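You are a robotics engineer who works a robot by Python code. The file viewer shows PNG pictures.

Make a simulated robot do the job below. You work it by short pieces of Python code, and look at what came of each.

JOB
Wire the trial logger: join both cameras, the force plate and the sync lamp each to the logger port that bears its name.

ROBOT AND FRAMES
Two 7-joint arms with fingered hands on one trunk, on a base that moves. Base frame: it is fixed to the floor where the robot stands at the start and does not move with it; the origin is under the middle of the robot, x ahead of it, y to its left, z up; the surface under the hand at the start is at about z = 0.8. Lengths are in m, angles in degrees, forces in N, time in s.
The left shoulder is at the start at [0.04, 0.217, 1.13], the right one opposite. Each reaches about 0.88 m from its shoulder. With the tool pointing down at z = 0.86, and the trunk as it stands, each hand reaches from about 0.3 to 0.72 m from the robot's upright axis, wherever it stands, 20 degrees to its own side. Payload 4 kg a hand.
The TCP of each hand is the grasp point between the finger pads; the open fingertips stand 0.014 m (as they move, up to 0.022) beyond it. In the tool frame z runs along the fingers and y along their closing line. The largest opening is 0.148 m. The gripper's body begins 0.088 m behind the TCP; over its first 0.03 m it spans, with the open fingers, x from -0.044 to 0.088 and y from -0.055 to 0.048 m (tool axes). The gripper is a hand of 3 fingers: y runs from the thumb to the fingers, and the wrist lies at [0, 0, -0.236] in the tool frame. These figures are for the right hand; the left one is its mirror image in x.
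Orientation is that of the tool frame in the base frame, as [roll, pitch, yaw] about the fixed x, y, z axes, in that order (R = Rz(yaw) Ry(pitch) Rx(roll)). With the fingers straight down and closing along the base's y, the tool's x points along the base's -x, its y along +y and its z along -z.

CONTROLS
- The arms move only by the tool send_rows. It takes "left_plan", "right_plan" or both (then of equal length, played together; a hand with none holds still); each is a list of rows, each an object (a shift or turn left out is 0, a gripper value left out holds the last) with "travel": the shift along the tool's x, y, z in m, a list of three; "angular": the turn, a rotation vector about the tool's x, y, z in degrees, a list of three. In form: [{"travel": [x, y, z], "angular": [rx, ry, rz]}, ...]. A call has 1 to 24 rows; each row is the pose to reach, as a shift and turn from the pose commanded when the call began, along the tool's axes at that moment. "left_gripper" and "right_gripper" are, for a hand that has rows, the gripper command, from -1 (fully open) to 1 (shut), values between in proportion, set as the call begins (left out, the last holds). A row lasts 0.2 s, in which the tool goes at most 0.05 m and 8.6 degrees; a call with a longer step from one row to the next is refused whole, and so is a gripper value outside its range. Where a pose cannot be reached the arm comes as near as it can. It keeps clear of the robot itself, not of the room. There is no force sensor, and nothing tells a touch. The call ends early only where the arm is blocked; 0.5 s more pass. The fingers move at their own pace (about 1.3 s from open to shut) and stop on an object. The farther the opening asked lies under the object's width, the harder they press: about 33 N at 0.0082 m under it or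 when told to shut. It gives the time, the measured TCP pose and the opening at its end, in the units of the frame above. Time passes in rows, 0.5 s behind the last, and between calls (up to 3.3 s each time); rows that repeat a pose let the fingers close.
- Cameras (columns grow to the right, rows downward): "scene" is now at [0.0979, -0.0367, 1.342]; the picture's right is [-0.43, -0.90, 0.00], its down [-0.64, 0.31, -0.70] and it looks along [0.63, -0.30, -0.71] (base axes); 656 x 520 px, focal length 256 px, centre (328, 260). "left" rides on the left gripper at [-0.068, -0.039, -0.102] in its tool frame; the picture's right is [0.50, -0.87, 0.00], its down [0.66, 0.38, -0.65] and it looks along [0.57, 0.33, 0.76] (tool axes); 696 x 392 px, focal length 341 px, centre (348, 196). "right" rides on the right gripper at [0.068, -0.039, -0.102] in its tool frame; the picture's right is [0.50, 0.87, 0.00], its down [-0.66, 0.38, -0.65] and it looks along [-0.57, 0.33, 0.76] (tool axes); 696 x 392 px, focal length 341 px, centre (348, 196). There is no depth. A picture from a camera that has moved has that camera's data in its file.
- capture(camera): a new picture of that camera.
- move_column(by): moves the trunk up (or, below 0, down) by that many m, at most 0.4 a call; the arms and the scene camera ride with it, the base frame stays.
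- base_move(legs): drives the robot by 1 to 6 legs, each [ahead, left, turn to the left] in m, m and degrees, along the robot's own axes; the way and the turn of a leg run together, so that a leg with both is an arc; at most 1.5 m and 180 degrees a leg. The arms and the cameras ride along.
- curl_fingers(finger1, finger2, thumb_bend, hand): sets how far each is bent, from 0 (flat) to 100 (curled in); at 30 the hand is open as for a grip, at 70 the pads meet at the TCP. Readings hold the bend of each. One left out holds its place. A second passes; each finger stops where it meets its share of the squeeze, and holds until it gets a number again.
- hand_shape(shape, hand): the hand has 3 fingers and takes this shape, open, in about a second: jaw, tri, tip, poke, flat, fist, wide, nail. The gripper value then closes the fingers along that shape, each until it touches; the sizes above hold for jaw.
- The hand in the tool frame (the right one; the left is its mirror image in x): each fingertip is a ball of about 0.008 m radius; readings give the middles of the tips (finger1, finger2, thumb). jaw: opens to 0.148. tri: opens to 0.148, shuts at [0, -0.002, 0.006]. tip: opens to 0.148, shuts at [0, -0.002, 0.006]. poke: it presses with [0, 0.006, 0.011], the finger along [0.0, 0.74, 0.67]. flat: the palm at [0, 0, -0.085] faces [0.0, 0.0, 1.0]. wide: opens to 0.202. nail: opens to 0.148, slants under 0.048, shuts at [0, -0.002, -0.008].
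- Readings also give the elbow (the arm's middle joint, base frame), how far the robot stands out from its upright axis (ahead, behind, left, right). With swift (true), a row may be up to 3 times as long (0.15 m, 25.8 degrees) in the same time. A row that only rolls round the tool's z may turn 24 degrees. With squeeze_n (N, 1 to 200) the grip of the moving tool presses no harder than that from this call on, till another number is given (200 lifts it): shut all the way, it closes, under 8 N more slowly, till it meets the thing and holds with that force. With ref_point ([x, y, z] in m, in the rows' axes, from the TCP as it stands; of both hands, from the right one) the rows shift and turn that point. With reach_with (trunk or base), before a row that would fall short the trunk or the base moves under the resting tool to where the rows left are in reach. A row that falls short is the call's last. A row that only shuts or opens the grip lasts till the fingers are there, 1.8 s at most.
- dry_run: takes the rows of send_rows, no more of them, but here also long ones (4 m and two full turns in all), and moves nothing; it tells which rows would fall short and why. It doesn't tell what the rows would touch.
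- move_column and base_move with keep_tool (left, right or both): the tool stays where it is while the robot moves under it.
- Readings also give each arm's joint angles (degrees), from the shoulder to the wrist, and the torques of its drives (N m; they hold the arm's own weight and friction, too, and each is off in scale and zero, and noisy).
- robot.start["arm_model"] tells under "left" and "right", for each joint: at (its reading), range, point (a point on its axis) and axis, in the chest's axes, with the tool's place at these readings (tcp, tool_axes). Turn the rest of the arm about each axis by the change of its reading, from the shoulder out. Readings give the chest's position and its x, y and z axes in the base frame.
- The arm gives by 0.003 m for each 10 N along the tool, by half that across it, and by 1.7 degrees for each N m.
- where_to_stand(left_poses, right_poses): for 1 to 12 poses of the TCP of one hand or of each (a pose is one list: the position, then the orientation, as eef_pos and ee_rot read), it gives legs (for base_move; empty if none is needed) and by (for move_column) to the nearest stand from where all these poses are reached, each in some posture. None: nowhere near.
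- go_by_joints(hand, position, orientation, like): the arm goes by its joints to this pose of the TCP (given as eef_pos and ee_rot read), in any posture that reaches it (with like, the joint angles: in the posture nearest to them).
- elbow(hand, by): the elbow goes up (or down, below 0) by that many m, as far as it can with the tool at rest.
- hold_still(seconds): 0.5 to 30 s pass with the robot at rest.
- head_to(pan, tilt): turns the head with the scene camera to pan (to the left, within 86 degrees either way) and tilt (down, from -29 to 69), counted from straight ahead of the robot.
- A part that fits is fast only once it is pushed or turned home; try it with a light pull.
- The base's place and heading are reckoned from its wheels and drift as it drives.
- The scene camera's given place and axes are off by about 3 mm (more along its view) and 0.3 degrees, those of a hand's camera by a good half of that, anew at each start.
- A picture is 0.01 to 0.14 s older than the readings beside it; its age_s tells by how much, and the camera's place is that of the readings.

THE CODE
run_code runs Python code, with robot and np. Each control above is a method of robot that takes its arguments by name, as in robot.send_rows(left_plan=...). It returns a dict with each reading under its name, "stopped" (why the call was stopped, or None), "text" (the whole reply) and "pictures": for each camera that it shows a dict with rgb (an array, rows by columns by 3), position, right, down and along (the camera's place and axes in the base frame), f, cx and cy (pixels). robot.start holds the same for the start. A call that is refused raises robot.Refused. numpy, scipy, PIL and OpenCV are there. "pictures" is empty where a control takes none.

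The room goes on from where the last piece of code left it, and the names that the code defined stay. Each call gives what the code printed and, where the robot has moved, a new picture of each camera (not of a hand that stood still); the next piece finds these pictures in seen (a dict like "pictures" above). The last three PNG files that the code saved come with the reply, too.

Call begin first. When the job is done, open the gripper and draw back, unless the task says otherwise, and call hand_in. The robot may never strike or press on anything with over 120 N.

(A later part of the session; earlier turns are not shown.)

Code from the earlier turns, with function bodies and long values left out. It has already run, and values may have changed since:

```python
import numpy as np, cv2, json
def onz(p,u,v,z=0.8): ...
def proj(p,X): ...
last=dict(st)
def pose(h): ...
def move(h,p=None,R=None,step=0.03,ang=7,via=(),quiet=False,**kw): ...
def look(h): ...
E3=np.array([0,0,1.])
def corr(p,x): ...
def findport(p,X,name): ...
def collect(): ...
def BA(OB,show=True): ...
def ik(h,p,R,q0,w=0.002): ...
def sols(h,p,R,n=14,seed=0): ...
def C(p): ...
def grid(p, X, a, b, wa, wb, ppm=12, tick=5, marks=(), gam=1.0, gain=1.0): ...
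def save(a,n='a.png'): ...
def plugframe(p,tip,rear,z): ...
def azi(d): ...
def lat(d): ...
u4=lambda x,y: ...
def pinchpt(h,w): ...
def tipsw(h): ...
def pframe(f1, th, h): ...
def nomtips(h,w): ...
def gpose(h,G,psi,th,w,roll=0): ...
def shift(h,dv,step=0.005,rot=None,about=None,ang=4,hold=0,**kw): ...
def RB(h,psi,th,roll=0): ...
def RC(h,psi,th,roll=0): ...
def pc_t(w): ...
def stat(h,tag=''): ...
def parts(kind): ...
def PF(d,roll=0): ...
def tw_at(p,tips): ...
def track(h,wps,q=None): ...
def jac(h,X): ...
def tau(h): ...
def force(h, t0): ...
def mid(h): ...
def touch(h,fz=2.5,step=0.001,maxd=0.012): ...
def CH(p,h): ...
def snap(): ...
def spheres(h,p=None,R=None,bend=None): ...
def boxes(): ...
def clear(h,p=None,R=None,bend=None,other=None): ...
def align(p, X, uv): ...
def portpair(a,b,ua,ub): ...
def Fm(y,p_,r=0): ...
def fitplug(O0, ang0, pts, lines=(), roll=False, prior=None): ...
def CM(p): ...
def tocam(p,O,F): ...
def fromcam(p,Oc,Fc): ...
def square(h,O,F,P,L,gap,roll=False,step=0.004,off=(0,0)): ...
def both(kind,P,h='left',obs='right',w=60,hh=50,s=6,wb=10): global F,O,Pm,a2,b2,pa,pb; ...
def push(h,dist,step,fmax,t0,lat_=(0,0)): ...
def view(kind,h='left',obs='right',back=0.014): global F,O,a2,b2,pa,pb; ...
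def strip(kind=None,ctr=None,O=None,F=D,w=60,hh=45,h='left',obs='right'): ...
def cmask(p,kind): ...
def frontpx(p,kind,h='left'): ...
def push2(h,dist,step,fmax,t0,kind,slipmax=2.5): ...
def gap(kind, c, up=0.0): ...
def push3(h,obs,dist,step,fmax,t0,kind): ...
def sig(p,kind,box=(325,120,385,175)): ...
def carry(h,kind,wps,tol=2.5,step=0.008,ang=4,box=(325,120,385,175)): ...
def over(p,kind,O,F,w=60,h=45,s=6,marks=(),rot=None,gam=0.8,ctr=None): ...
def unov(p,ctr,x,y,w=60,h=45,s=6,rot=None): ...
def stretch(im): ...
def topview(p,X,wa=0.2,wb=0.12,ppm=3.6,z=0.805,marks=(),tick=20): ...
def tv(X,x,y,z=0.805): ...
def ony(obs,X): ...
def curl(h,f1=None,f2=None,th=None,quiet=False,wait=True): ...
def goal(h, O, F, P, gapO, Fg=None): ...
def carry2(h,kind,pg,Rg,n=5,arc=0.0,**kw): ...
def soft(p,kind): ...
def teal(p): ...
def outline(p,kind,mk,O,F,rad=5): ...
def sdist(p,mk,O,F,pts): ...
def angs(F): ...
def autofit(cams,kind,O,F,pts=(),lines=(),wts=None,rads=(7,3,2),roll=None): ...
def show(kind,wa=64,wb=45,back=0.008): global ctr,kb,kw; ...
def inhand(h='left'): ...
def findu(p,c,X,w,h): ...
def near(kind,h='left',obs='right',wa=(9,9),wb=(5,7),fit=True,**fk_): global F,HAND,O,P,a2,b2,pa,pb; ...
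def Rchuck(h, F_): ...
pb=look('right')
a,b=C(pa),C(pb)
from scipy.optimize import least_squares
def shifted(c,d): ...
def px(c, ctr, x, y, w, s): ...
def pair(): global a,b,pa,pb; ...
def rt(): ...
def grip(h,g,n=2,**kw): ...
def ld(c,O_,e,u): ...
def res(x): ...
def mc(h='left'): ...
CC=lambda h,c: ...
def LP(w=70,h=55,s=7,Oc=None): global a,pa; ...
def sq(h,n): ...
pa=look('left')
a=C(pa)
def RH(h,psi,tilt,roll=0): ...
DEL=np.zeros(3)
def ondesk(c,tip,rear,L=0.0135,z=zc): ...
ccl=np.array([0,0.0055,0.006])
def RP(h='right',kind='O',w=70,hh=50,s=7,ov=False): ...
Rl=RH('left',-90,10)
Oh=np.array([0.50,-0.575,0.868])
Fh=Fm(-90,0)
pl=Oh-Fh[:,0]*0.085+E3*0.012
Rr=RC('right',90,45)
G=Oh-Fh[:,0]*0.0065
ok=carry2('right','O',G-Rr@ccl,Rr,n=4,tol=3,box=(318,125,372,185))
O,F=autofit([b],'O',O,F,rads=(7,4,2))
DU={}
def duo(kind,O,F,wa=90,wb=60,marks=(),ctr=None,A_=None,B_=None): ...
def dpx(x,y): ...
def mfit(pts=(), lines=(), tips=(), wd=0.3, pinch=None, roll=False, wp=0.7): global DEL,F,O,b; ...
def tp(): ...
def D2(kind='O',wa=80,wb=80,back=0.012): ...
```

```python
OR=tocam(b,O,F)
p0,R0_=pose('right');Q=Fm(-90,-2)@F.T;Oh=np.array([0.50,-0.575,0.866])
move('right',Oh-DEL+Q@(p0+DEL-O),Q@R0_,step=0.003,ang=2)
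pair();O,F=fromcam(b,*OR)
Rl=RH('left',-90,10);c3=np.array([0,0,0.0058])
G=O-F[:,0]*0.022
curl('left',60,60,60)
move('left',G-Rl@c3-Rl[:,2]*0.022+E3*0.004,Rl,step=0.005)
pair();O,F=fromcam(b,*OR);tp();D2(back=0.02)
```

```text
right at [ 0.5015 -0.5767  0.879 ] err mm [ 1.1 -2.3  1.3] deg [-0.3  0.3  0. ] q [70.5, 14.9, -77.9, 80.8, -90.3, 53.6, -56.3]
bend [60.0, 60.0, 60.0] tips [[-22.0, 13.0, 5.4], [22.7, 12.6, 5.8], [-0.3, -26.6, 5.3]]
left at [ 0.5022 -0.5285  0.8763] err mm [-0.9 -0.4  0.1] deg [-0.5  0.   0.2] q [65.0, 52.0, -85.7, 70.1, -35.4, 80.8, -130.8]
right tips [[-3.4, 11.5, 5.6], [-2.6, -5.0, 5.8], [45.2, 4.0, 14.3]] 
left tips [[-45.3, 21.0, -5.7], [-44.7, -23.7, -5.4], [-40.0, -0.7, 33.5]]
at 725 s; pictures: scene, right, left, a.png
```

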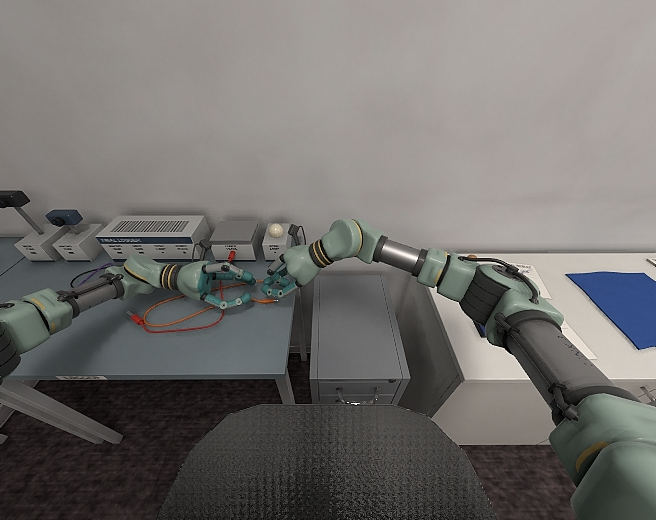

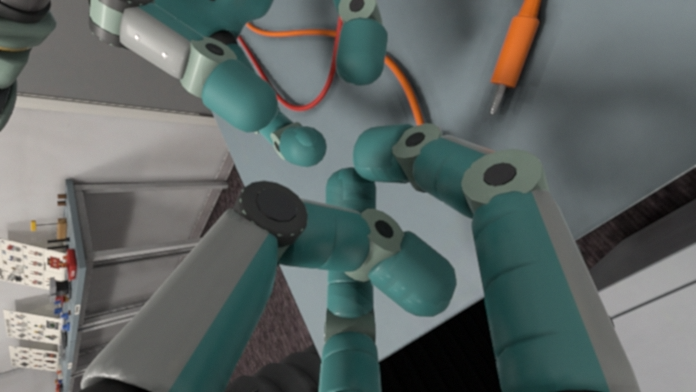

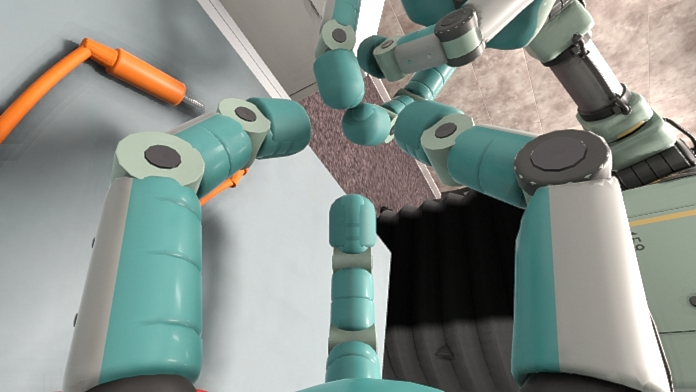

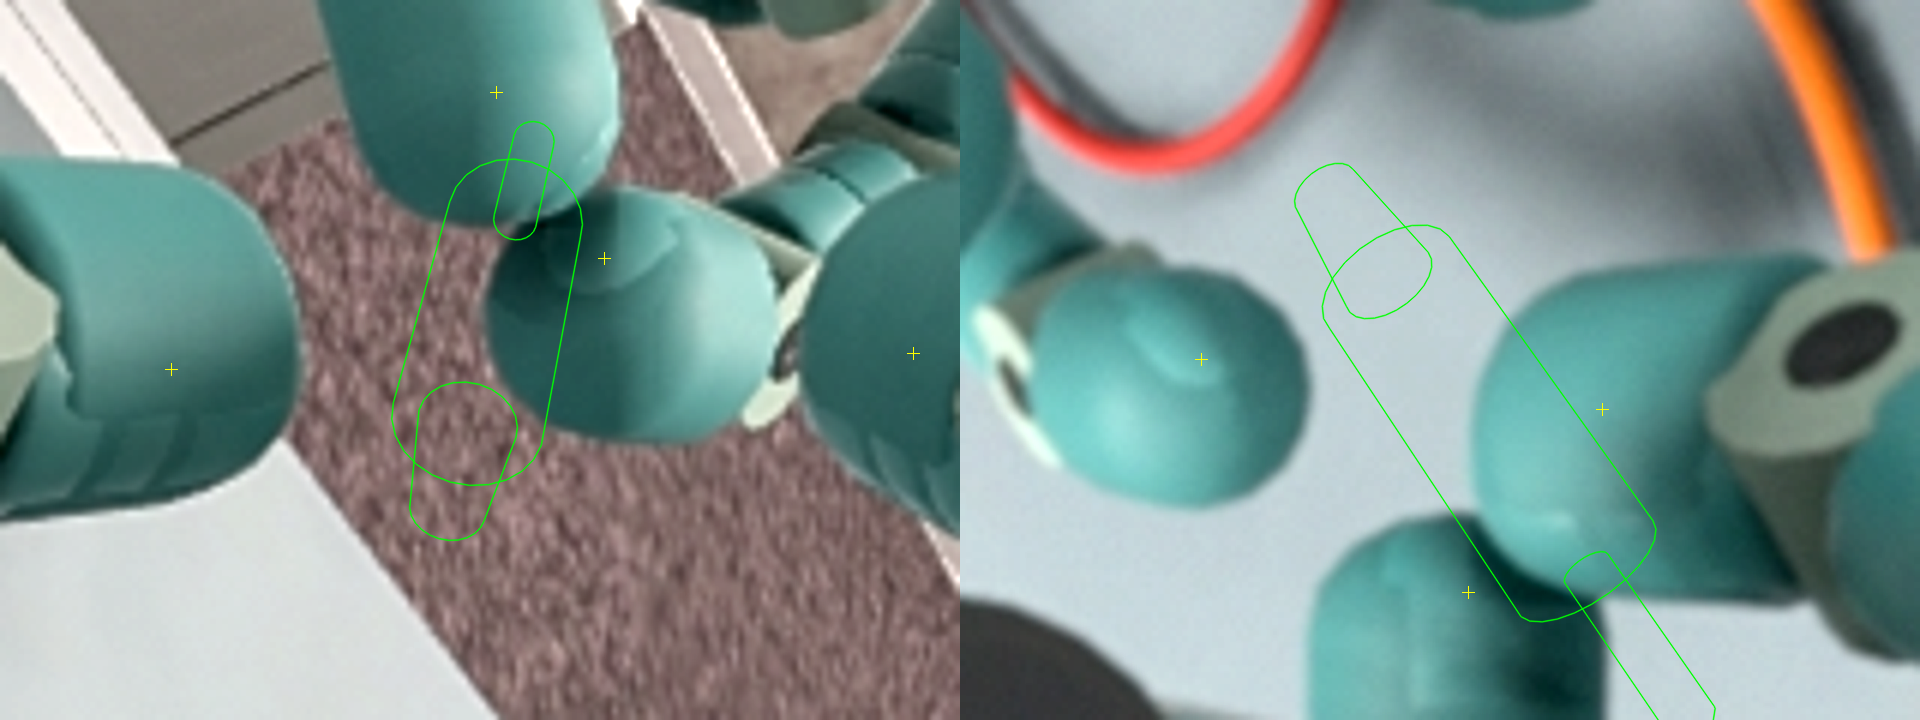

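```python
for th in (45,50,55,60):
    R=RH('left',-90,90-th);S=spheres('left',np.array([0,0,0.008])-R@np.array([0,0.008,0.006]),R,(65,65,62));print(th,np.round((S[:,2]-S[:,3])*1e3)[[*range(12),*range(36,41)]])
shift('right',[0,-0.05,0.01],step=0.01);curl('right',62,62)
move('left',[0.497,-0.505,0.868],RH('left',-90,37),via=[(pose('left')[0]+[0,0.02,0.015],RH('left',-90,20))],step=0.01)
move('right',[0.497,-0.615,0.855],RC('right',90,35),step=0.01)
DEL=np.zeros(3);pair();save(np.hstack([pa['rgb'],pb['rgb']]),'b.png')
```

```text
45 [ 49.  39.  29.  19.  14.  10.   6.   1.   0.  -1.  -2.  -3.  53.  95. 117. 133. 104.]
50 [ 43.  34.  24.  15.  11.   7.   4.   0.  -1.  -2.  -2.  -3.  46.  85. 105. 117. 100.]
55 [ 37.  28.  20.  11.   8.   5.   2.  -1.  -2.  -2.  -3.  -3.  38.  74.  91. 101.  94.]
60 [30. 23. 15.  7.  4.  2. -0. -3. -3. -3. -3. -3. 29. 62. 76. 83. 88.]
bend [62.0, 62.0, 100.0] tips [[18.9, 11.2, 6.4], [-20.3, 12.1, 5.4], [0.3, 27.5, -41.1]]
left at [ 0.4973 -0.5043  0.8696] err mm [0.3 0.7 1.6] deg [ 0.2  0.2 -0.3] q [82.9, 56.6, -98.8, 83.4, -56.0, 69.2, -104.8]
right at [ 0.498  -0.6146  0.855 ] err mm [1.  0.4 0. ] deg [ 0.1 -0.4  0.2] q [81.7, 13.7, -89.8, 82.3, -100.5, 64.1, -44.5]
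at 733 s; pictures: scene, right, left, b.png
```

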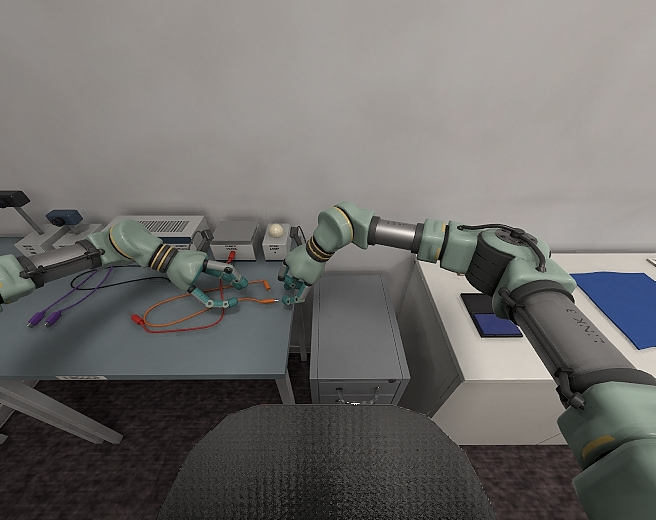

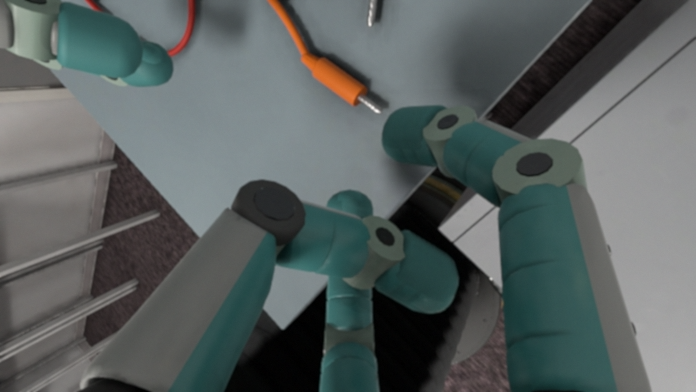

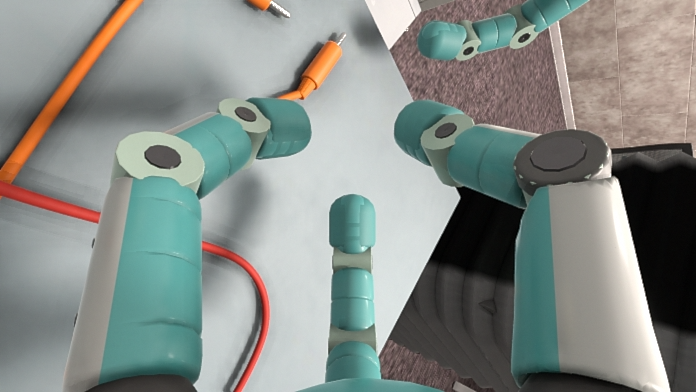

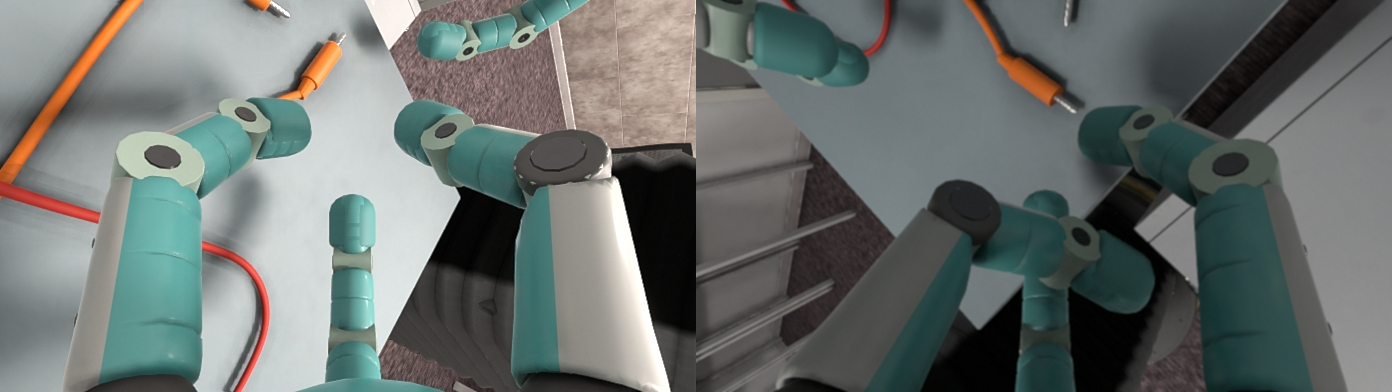

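```python
zc=0.807
Oa,Fa,n=ondesk(a,(344,35),(303,92),z=zc);print(Oa,angs(Fa),n)
Ob,Fb,n=ondesk(b,(379,112),(306,60),z=zc);print(Ob,angs(Fb),n)
print('O1 tip',onz(a,290,16,zc),onz(b,371,24,zc))
curl('right',71,71)
cv=np.mean(last['right_fingertips'][:2],0)
Rr=RC('right',angs(Fb)[0]+180,35)
G=Ob+Fb[:,0]*0.011+E3*0.018
move('right',G-Rr@cv,Rr,step=0.008)
Rl=RH('left',angs(Fa)[0],42);G=Oa-Fa[:,0]*0.032+E3*0.02
curl('left',62,62,58)
cl=np.mean(last['left_fingertips'][:2],0)
print(clear('left',G-Rl@cl,Rl))
move('left',G-Rl@cl,Rl,step=0.008)
O,F=Oa,Fa;DEL=Oa-Ob;pair();tp();D2(back=0.008)
```

```text
[ 0.5038 -0.5833  0.807 ] [-84.265  -0.      0.   ] 0.04744062622729763
[ 0.5053 -0.5861  0.807 ] [-83.6227  -0.       0.    ] 0.04930681907160632
O1 tip [ 0.5333 -0.5726  0.807 ] [ 0.5366 -0.575   0.807 ]
bend [70.0, 70.0, 100.0] tips [[6.9, 2.9, 5.0], [-7.8, 4.9, 6.5], [0.1, 28.7, -40.3]]
right at [ 0.5053 -0.5984  0.8319] err mm [-0.7 -1.2 -0. ] deg [ 0.  -0.1 -0.2] q [79.6, 8.8, -90.0, 72.5, -96.0, 66.4, -58.1]
bend [62.0, 62.0, 57.0] tips [[-19.8, 11.4, 5.9], [20.5, 11.1, 5.8], [0.6, -32.0, 5.8]]
{'desk': 14, 'FP': 86, 'other': -4}
left at [ 0.5049 -0.5545  0.8387] err mm [ 1.1  0.  -0.6] deg [ 0.1  0.  -0.2] q [83.7, 52.0, -103.0, 90.0, -60.4, 52.4, -85.5]
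right tips [[11.9, 6.8, 19.3], [12.8, -7.9, 16.9], [58.3, 0.2, 43.5]] 
left tips [[-32.0, 21.2, 19.3], [-32.0, -19.1, 19.6], [-3.1, 0.7, 51.6]]
at 742 s; pictures: scene, right, left, a.png
```

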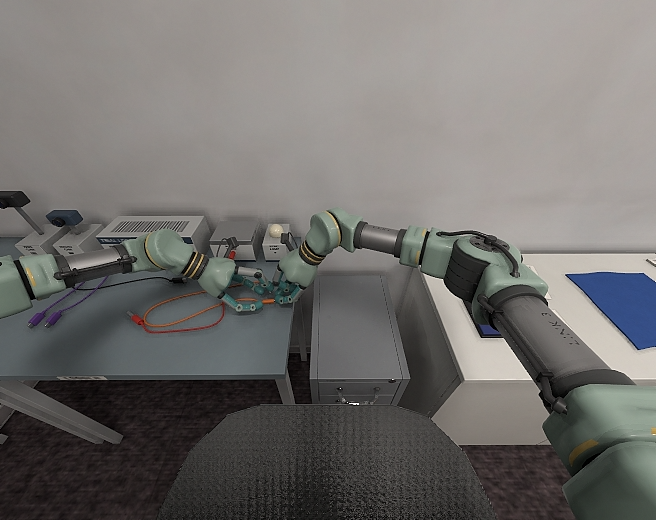

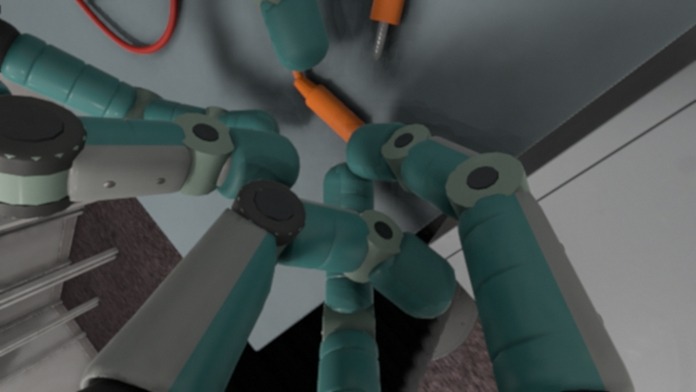

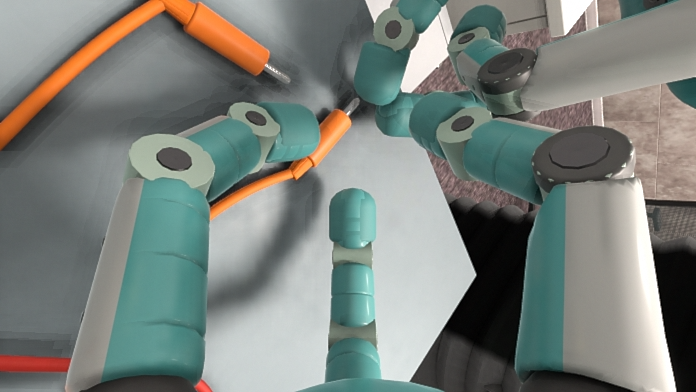

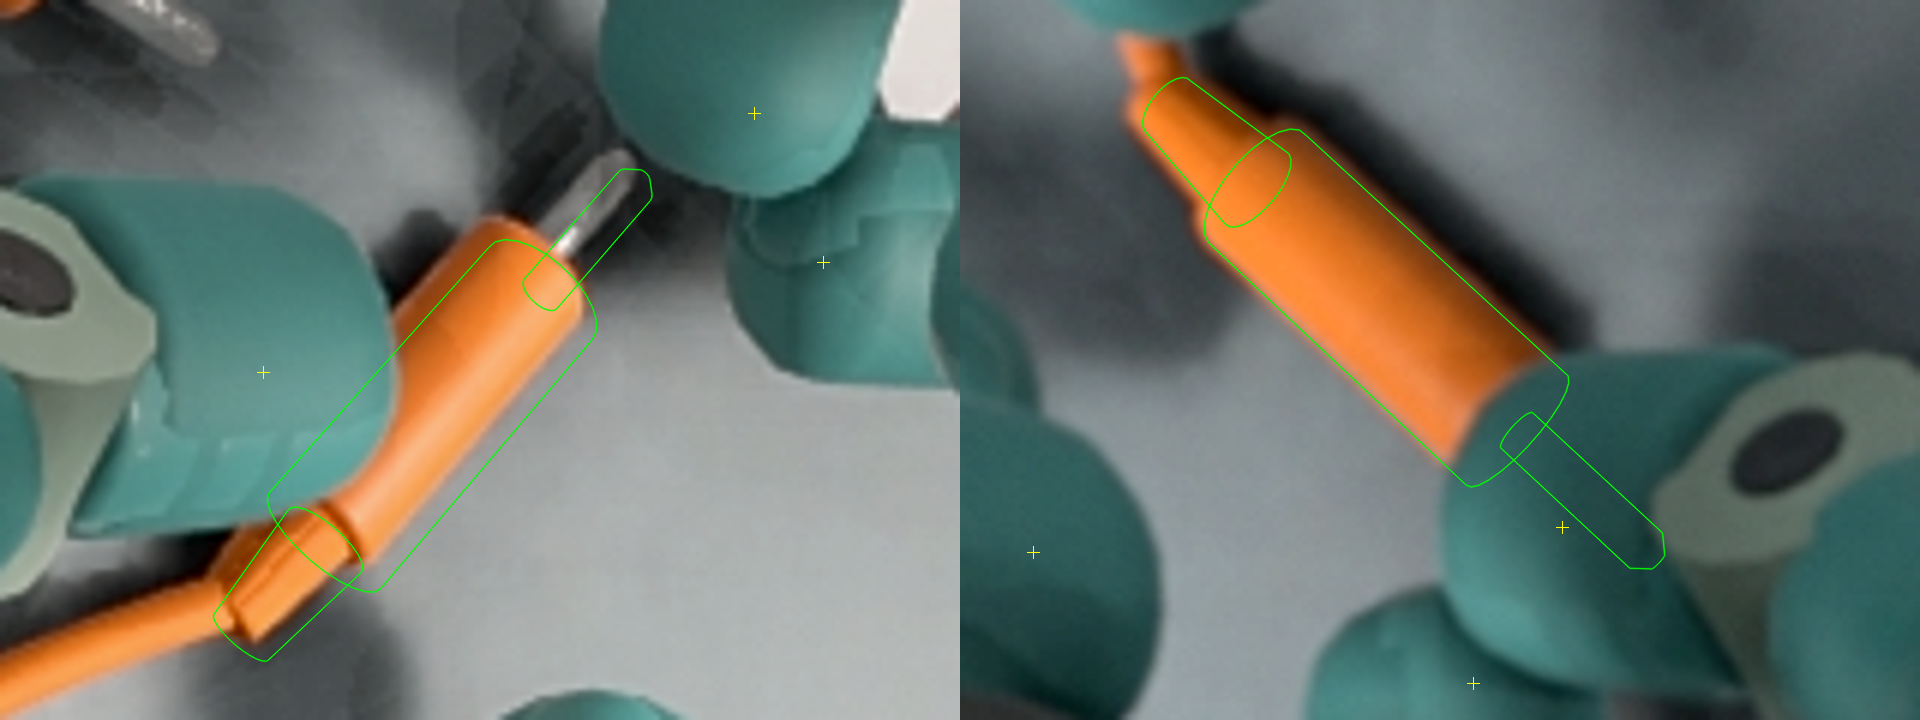

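```python
mfit(pts=[(228,608,-38),(315,530,-28),(622,162,13),(1155,88,-38),(1245,170,-28)],lines=[(1490,405,(0,0))],tips=[(742,112),(817,275,0.3)])
def cl2(pl=None,Rl=None,bl=None,pr=None,Rr=None,br=None):
    S=spheres('left',pl,Rl,bl);T=spheres('right',pr,Rr,br);T[:,:3]+=DEL
    d=np.linalg.norm(S[:,None,:3]-T[None,:,:3],axis=2)-S[:,None,3]-T[None,:,3];i,j=np.unravel_index(d.argmin(),d.shape);return round(d.min()*1e3,1),int(i),int(j)
print(O,cl2())
for th in (35,45):
    R2=RC('right',angs(F)[0]+180,th);p2=O-DEL+F[:,0]*0.011+E3*0.004-R2@cv
    p1=O-F[:,0]*0.026+E3*0.003-Rl@cl
    print(th,cl2(p1,Rl,(63,63,60),p2,R2),cl2(p1,Rl,(68,68,68),p2,R2))
```

```text
d [ 0.8  0.2 -1.3] dO [2.4 0.2 1.1] ypr [-84.5  -0.5   0. ] res [ 0.2  1.5 -0.2 -1.6  0.5  0.6 -0.1 -0.2  0.1  0.3  0.8 -0.5 -0.4 -0.6 -1. ]
right tips [[11.7, 5.2, 16.9], [12.7, -9.5, 14.5], [58.0, -1.2, 41.6]] 
left tips [[-32.0, 18.7, 17.8], [-31.9, -21.6, 18.1], [-3.3, -1.7, 50.4]]
[ 0.5062 -0.5831  0.8081] (np.float64(-7.0), 31, 27)
35 (np.float64(-8.4), 31, 27) (np.float64(2.1), 30, 27)
45 (np.float64(0.1), 31, 27) (np.float64(9.8), 35, 23)
at 742 s; pictures: none, as the robot has not moved
```

```python
Rr=RC('right',angs(F)[0]+180,48);p2=O-DEL+F[:,0]*0.0115+E3*0.013-Rr@cv
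move('right',p2,Rr,step=0.004,ang=3);curl('left',63,63,62);print(cl2())
pair();tp();ims=[]
def LV(): 
    c=C(look('left'));return over(c,'O',O,F,w=80,h=60,s=4,rot=False,ctr=O-F[:,0]*0.008,marks=list(tipsw('right')[:2]+DEL))
ims=[LV()];t0=tau('right')
for k in range(5):
    shift('right',[0,0,-0.002],step=0.002);Fz=force('right',t0);print(np.round((mid('right')+DEL-O)@F*1e3,1),np.round(Fz,1));ims.append(LV())
    if Fz[2]>3: break
ims+=[ims[-1]*0]*(6-len(ims))
save(np.vstack([np.hstack(ims[:3]),np.hstack(ims[3:])]))
```

```text
right at [ 0.5078 -0.5989  0.829 ] err mm [ 0.3  0.3 -0.1] deg [-0.1  0.2  0.1] q [71.6, 13.0, -82.4, 72.5, -89.4, 60.6, -66.9]
bend [63.0, 63.0, 62.0] tips [[-17.5, 10.3, 6.1], [18.3, 10.5, 6.4], [-0.2, -23.7, 6.5]]
(np.float64(9.6), 31, 27)
right tips [[10.7, 7.0, 14.6], [11.0, -7.7, 12.2], [61.2, 0.3, 28.7]] 
left tips [[-31.3, 16.4, 18.5], [-31.2, -19.4, 18.2], [-8.4, -0.9, 43.7]]
[10.7 -1.9 10. ] [-0.3 -1.3  0.9]
[10.9  0.2  9.7] [ 0.1 -0.8  0.5]
[11.8 -0.2  6.9] [ 0.4 -0.3 -0.3]
[11.6 -0.8  4.3] [ 0.  -0.3 -0.1]
[10.8  0.9  2.5] [ 0.1 -0.9  0.2]
at 755 s; pictures: scene, right, left, a.png
```

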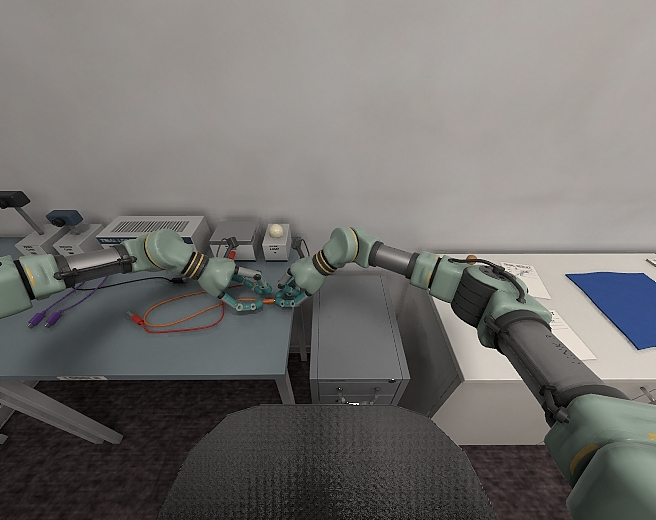

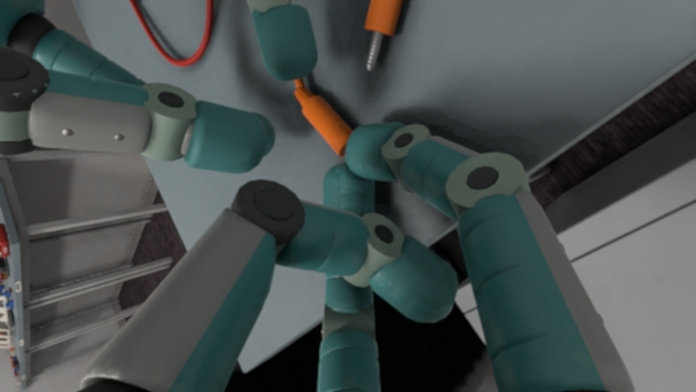

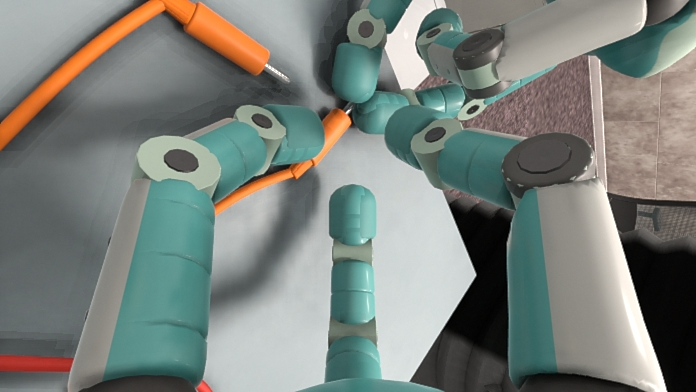

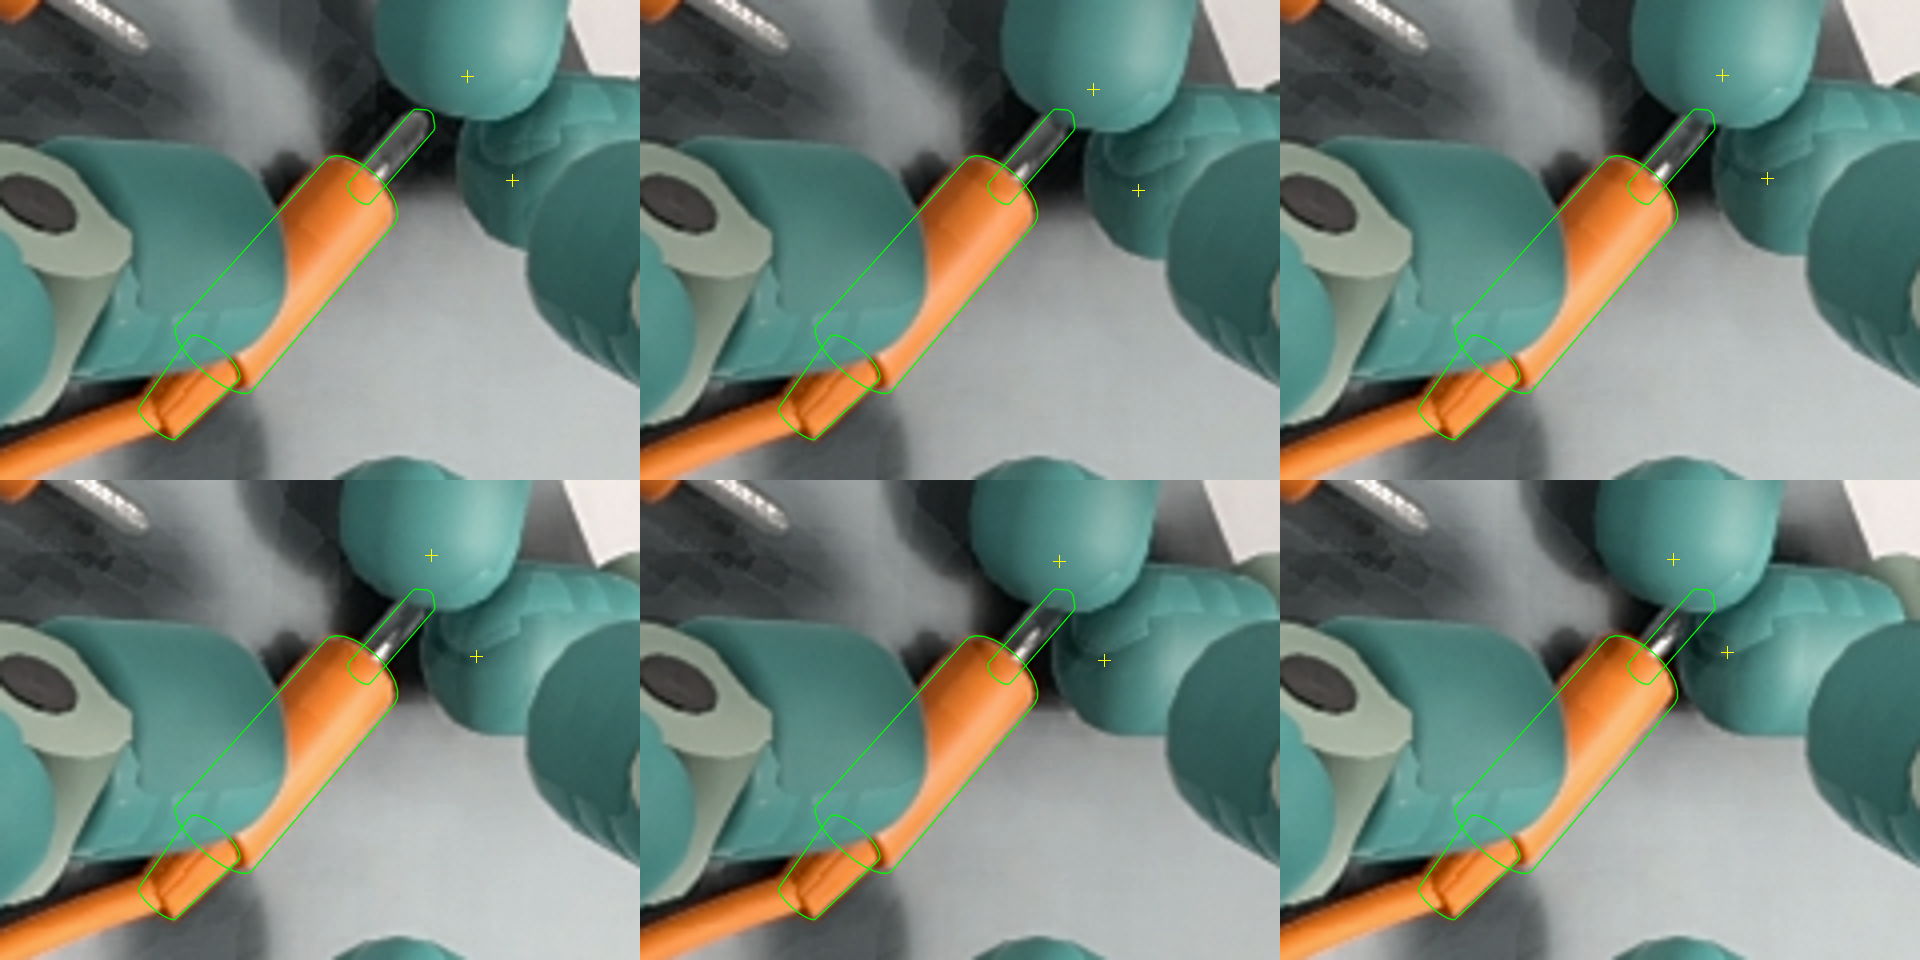

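```python
shift('right',[0,0,0.006],step=0.003,squeeze_n=12);curl('right',73,73)
dv=O+F[:,0]*0.0085-(mid('right')+DEL);dv[2]=0;print(dv);shift('right',dv,step=0.002)
ims=[LV()];t0=tau('right')
for k in range(8):
    shift('right',[0,0,-0.0018],step=0.002);Fz=force('right',t0);print(np.round((mid('right')+DEL-O)@F*1e3,1),np.round(Fz,1));ims.append(LV())
    if Fz[2]>2.5: break
ims=ims[-6:];ims+=[ims[-1]*0]*(6-len(ims))
save(np.vstack([np.hstack(ims[:3]),np.hstack(ims[3:])]))
```

```text
bend [71.0, 71.0, 100.0] tips [[6.0, 2.1, 3.4], [-5.5, 1.3, 3.7], [0.4, 28.5, -40.9]]
[-0.0018  0.0027  0.    ]
[ 9.6 -1.3 11.3] [-0.1 -0.4  0.7]
[ 8.6 -0.6 10. ] [-0.2 -1.6  1.2]
[ 6.2 -0.4  6.4] [-0.1 -0.4  0.8]
[ 8.8 -1.1  4.8] [ 0.6 -0.2  0.4]
[ 9.  -1.4  3.3] [ 0.1 -0.3  0. ]
[ 8.8 -1.4  1.7] [ 0.2 -0.8  2.6]
at 767 s; pictures: scene, right, a.png
```

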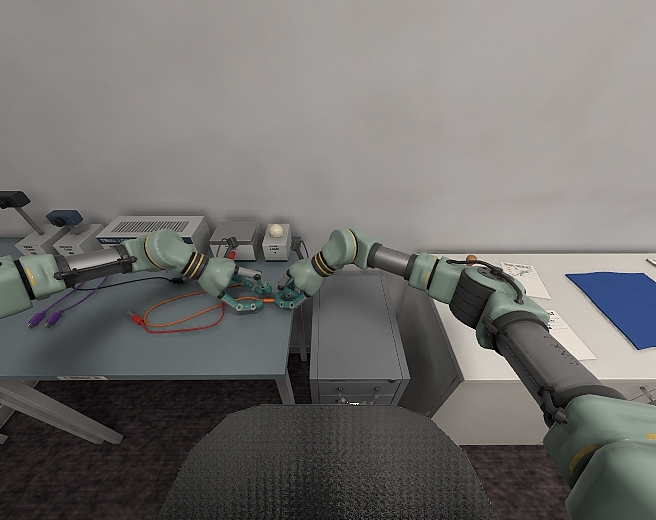

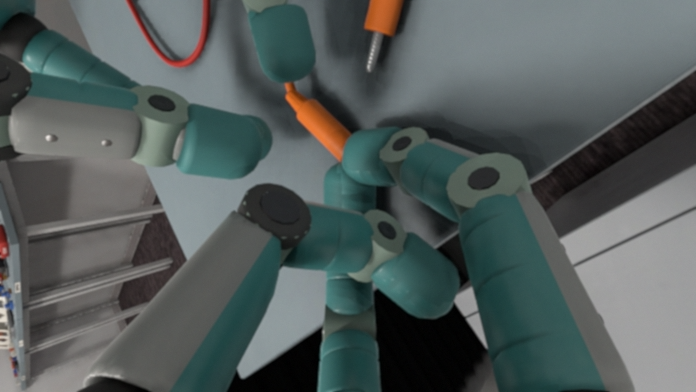

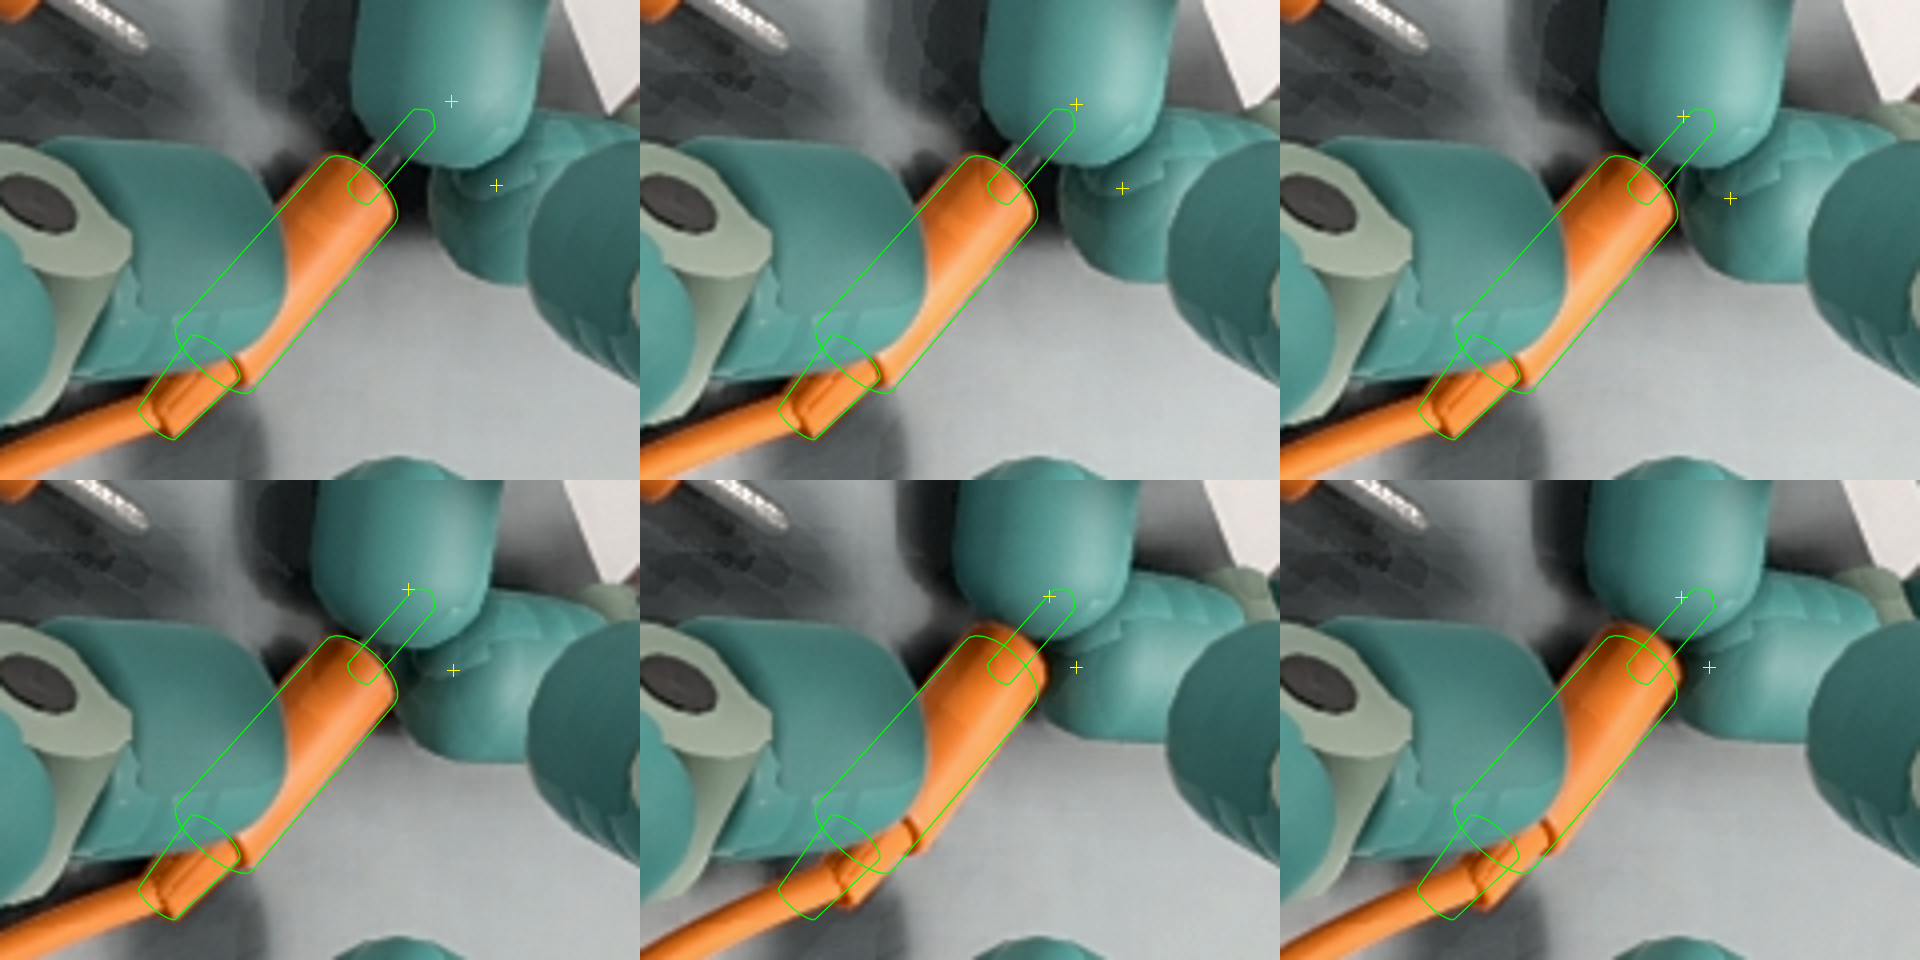

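```python
pair();D2(back=0.018,wa=60,wb=60)
```

```text
at 768 s; pictures: scene, a.png
```

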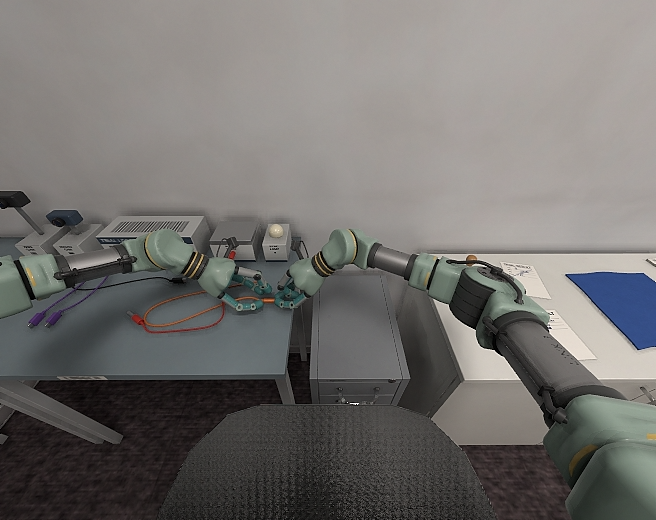

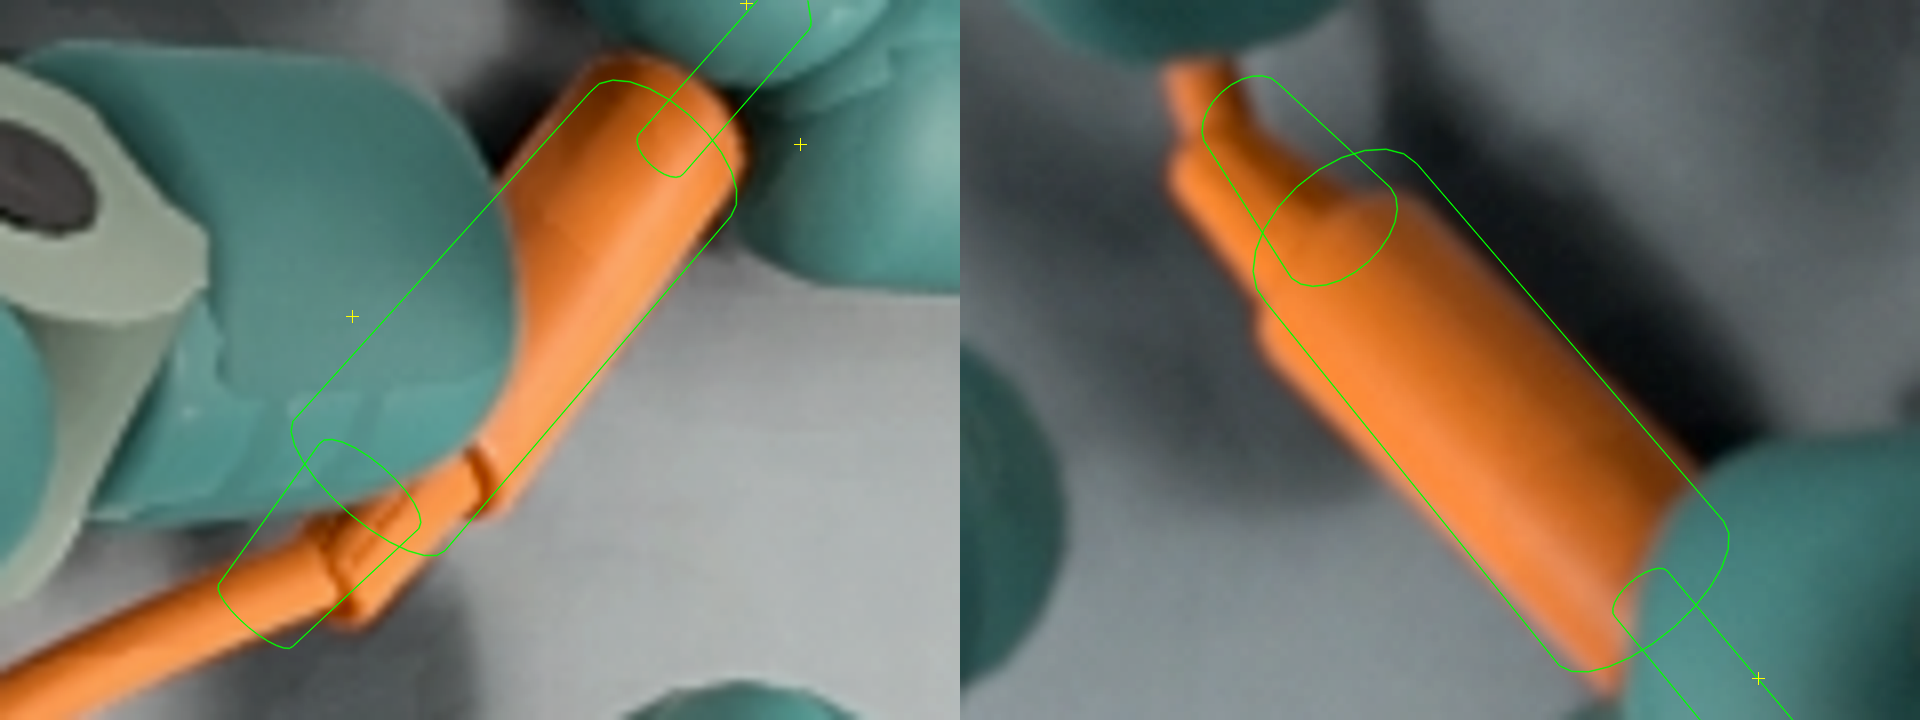

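```python
z0=O[2]
mfit(pts=[(330,575,-38),(428,458,-28,0.7),(672,112,0,0.7),(1210,150,-38),(1335,265,-28)],lines=[(1640,585,(0,0))],wd=0.4)
print(O[2]-z0,(O-F[:,0]*0.024)[2]-z0)
A1=over(a,'O',O,F,w=60,h=45,s=8,rot=False,ctr=O-F[:,0]*0.018)
Rl=RH('left',angs(F)[0],42)
G=O-F[:,0]*0.0235;G[2]=z0+0.0075
print(cl2(G-Rl@ccl,Rl,(63,63,62)),clear('left',G-Rl@ccl,Rl))
move('left',G-Rl@ccl,Rl,step=0.003,squeeze_n=8)
stat('left');pair();tp();D2(back=0.018,wa=80,wb=80)
```

```text
d [ 0.3  0.  -0.3] dO [ 0.6 -2.8 -1. ] ypr [-83.9  -8.    0. ] res [-0.   0.5 -0.  -1.   0.1  0.3  0.3 -0.2 -0.5  0.4  0.3]
right tips [[6.1, 3.1, 3.7], [5.1, -6.6, 2.4], [53.2, -2.1, 20.8]] 
left tips [[-36.1, 16.0, 15.0], [-36.3, -19.8, 14.6], [-16.9, -1.5, 42.9]]
-0.0009534899099132854 0.0023748171546436048
(np.float64(0.2), 31, 27) {'desk': -1, 'FP': 75, 'other': 3}
left at [ 0.5053 -0.5622  0.8231] err mm [-1.1 -0.3 -0.6] deg [-0.   0.2 -0.1] q [81.6, 50.8, -102.7, 89.0, -60.2, 50.4, -85.3]
 tip z [11.3 11.1 36.4] tips [[-17.5, 10.3, 6.1], [18.3, 10.5, 6.4], [-0.2, -23.7, 6.5]] tau [15.53, 0.75, 6.11, 1.32, 0.35, -0.04, 0.07]
right tips [[7.2, 4.1, 3.2], [6.2, -5.6, 1.8], [54.3, -1.1, 20.2]] 
left tips [[-26.2, 16.0, 0.4], [-26.1, -19.8, 0.2], [-6.9, -1.3, 28.4]]
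at 771 s; pictures: scene, left, a.png
```

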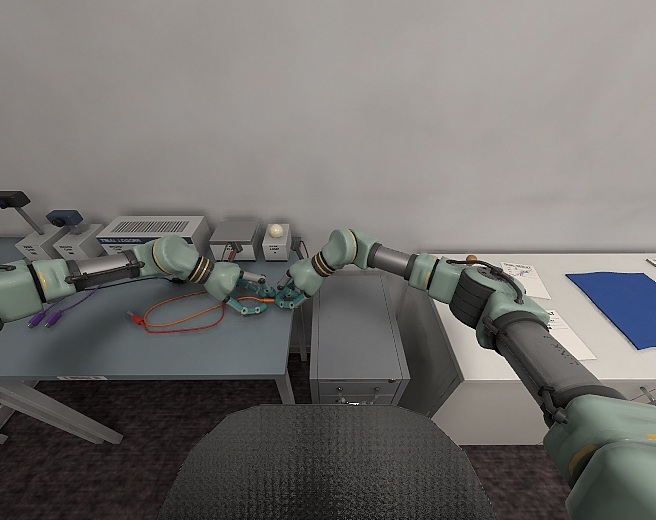

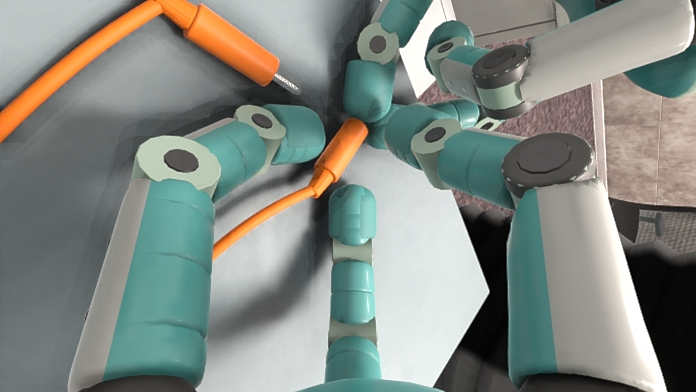

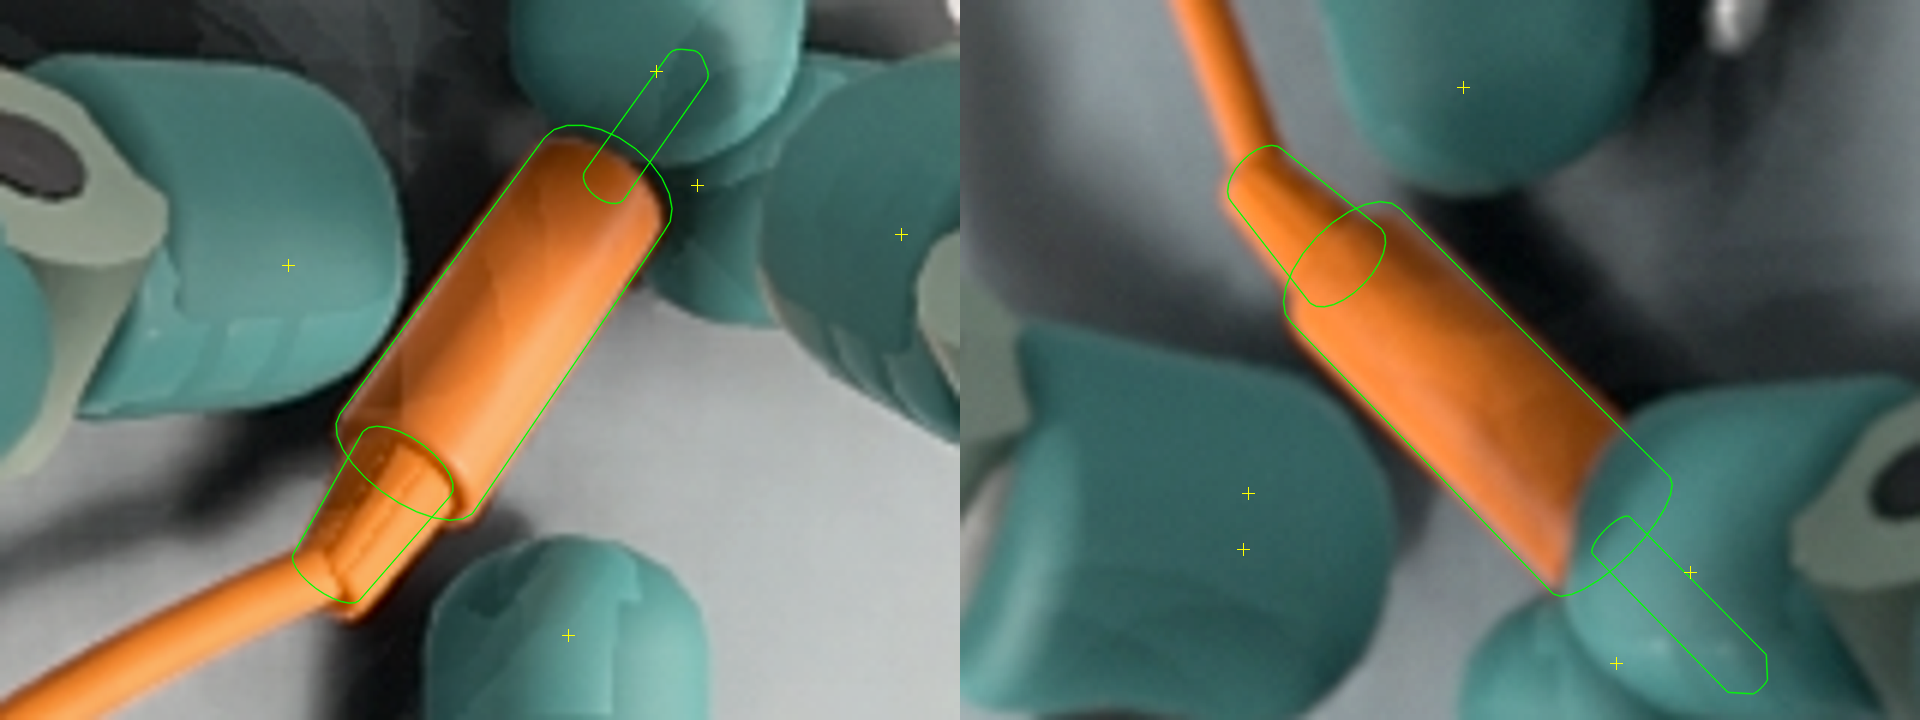

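```python
def LV(w=70,hh=55,s=5,back=0.018):
    c=C(look('left'));return over(c,'O',O,F,w=w,h=hh,s=s,rot=False,ctr=O-F[:,0]*back)
ims=[LV()]
sq('right',20);curl('right',76,76);ims.append(LV());print(np.round((mid('right')+DEL-O)@F*1e3,1),np.round(force('right',t0),1))
for k in range(2):
    shift('right',[0,0,-0.0012],step=0.002);Fz=force('right',t0);print(np.round((mid('right')+DEL-O)@F*1e3,1),np.round(Fz,1));ims.append(LV())
    if Fz[2]>3.5: break
ims+=[ims[-1]*0]*(4-len(ims))
save(np.vstack([np.hstack(ims[:2]),np.hstack(ims[2:])]))
```

```text
bend [72.0, 72.0, 100.0] tips [[4.7, -0.4, 1.7], [-5.0, -0.5, 2.2], [0.5, 28.9, -39.6]]
[4.9 1.1 5.6] [ 0.1 -0.5  0.2]
[ 3.9 -1.4  3.3] [ 0.4  0.3 -0.2]
[ 4.  -1.4  3.5] [ 0.6  0.6 -0.6]
at 776 s; pictures: scene, right, a.png
```

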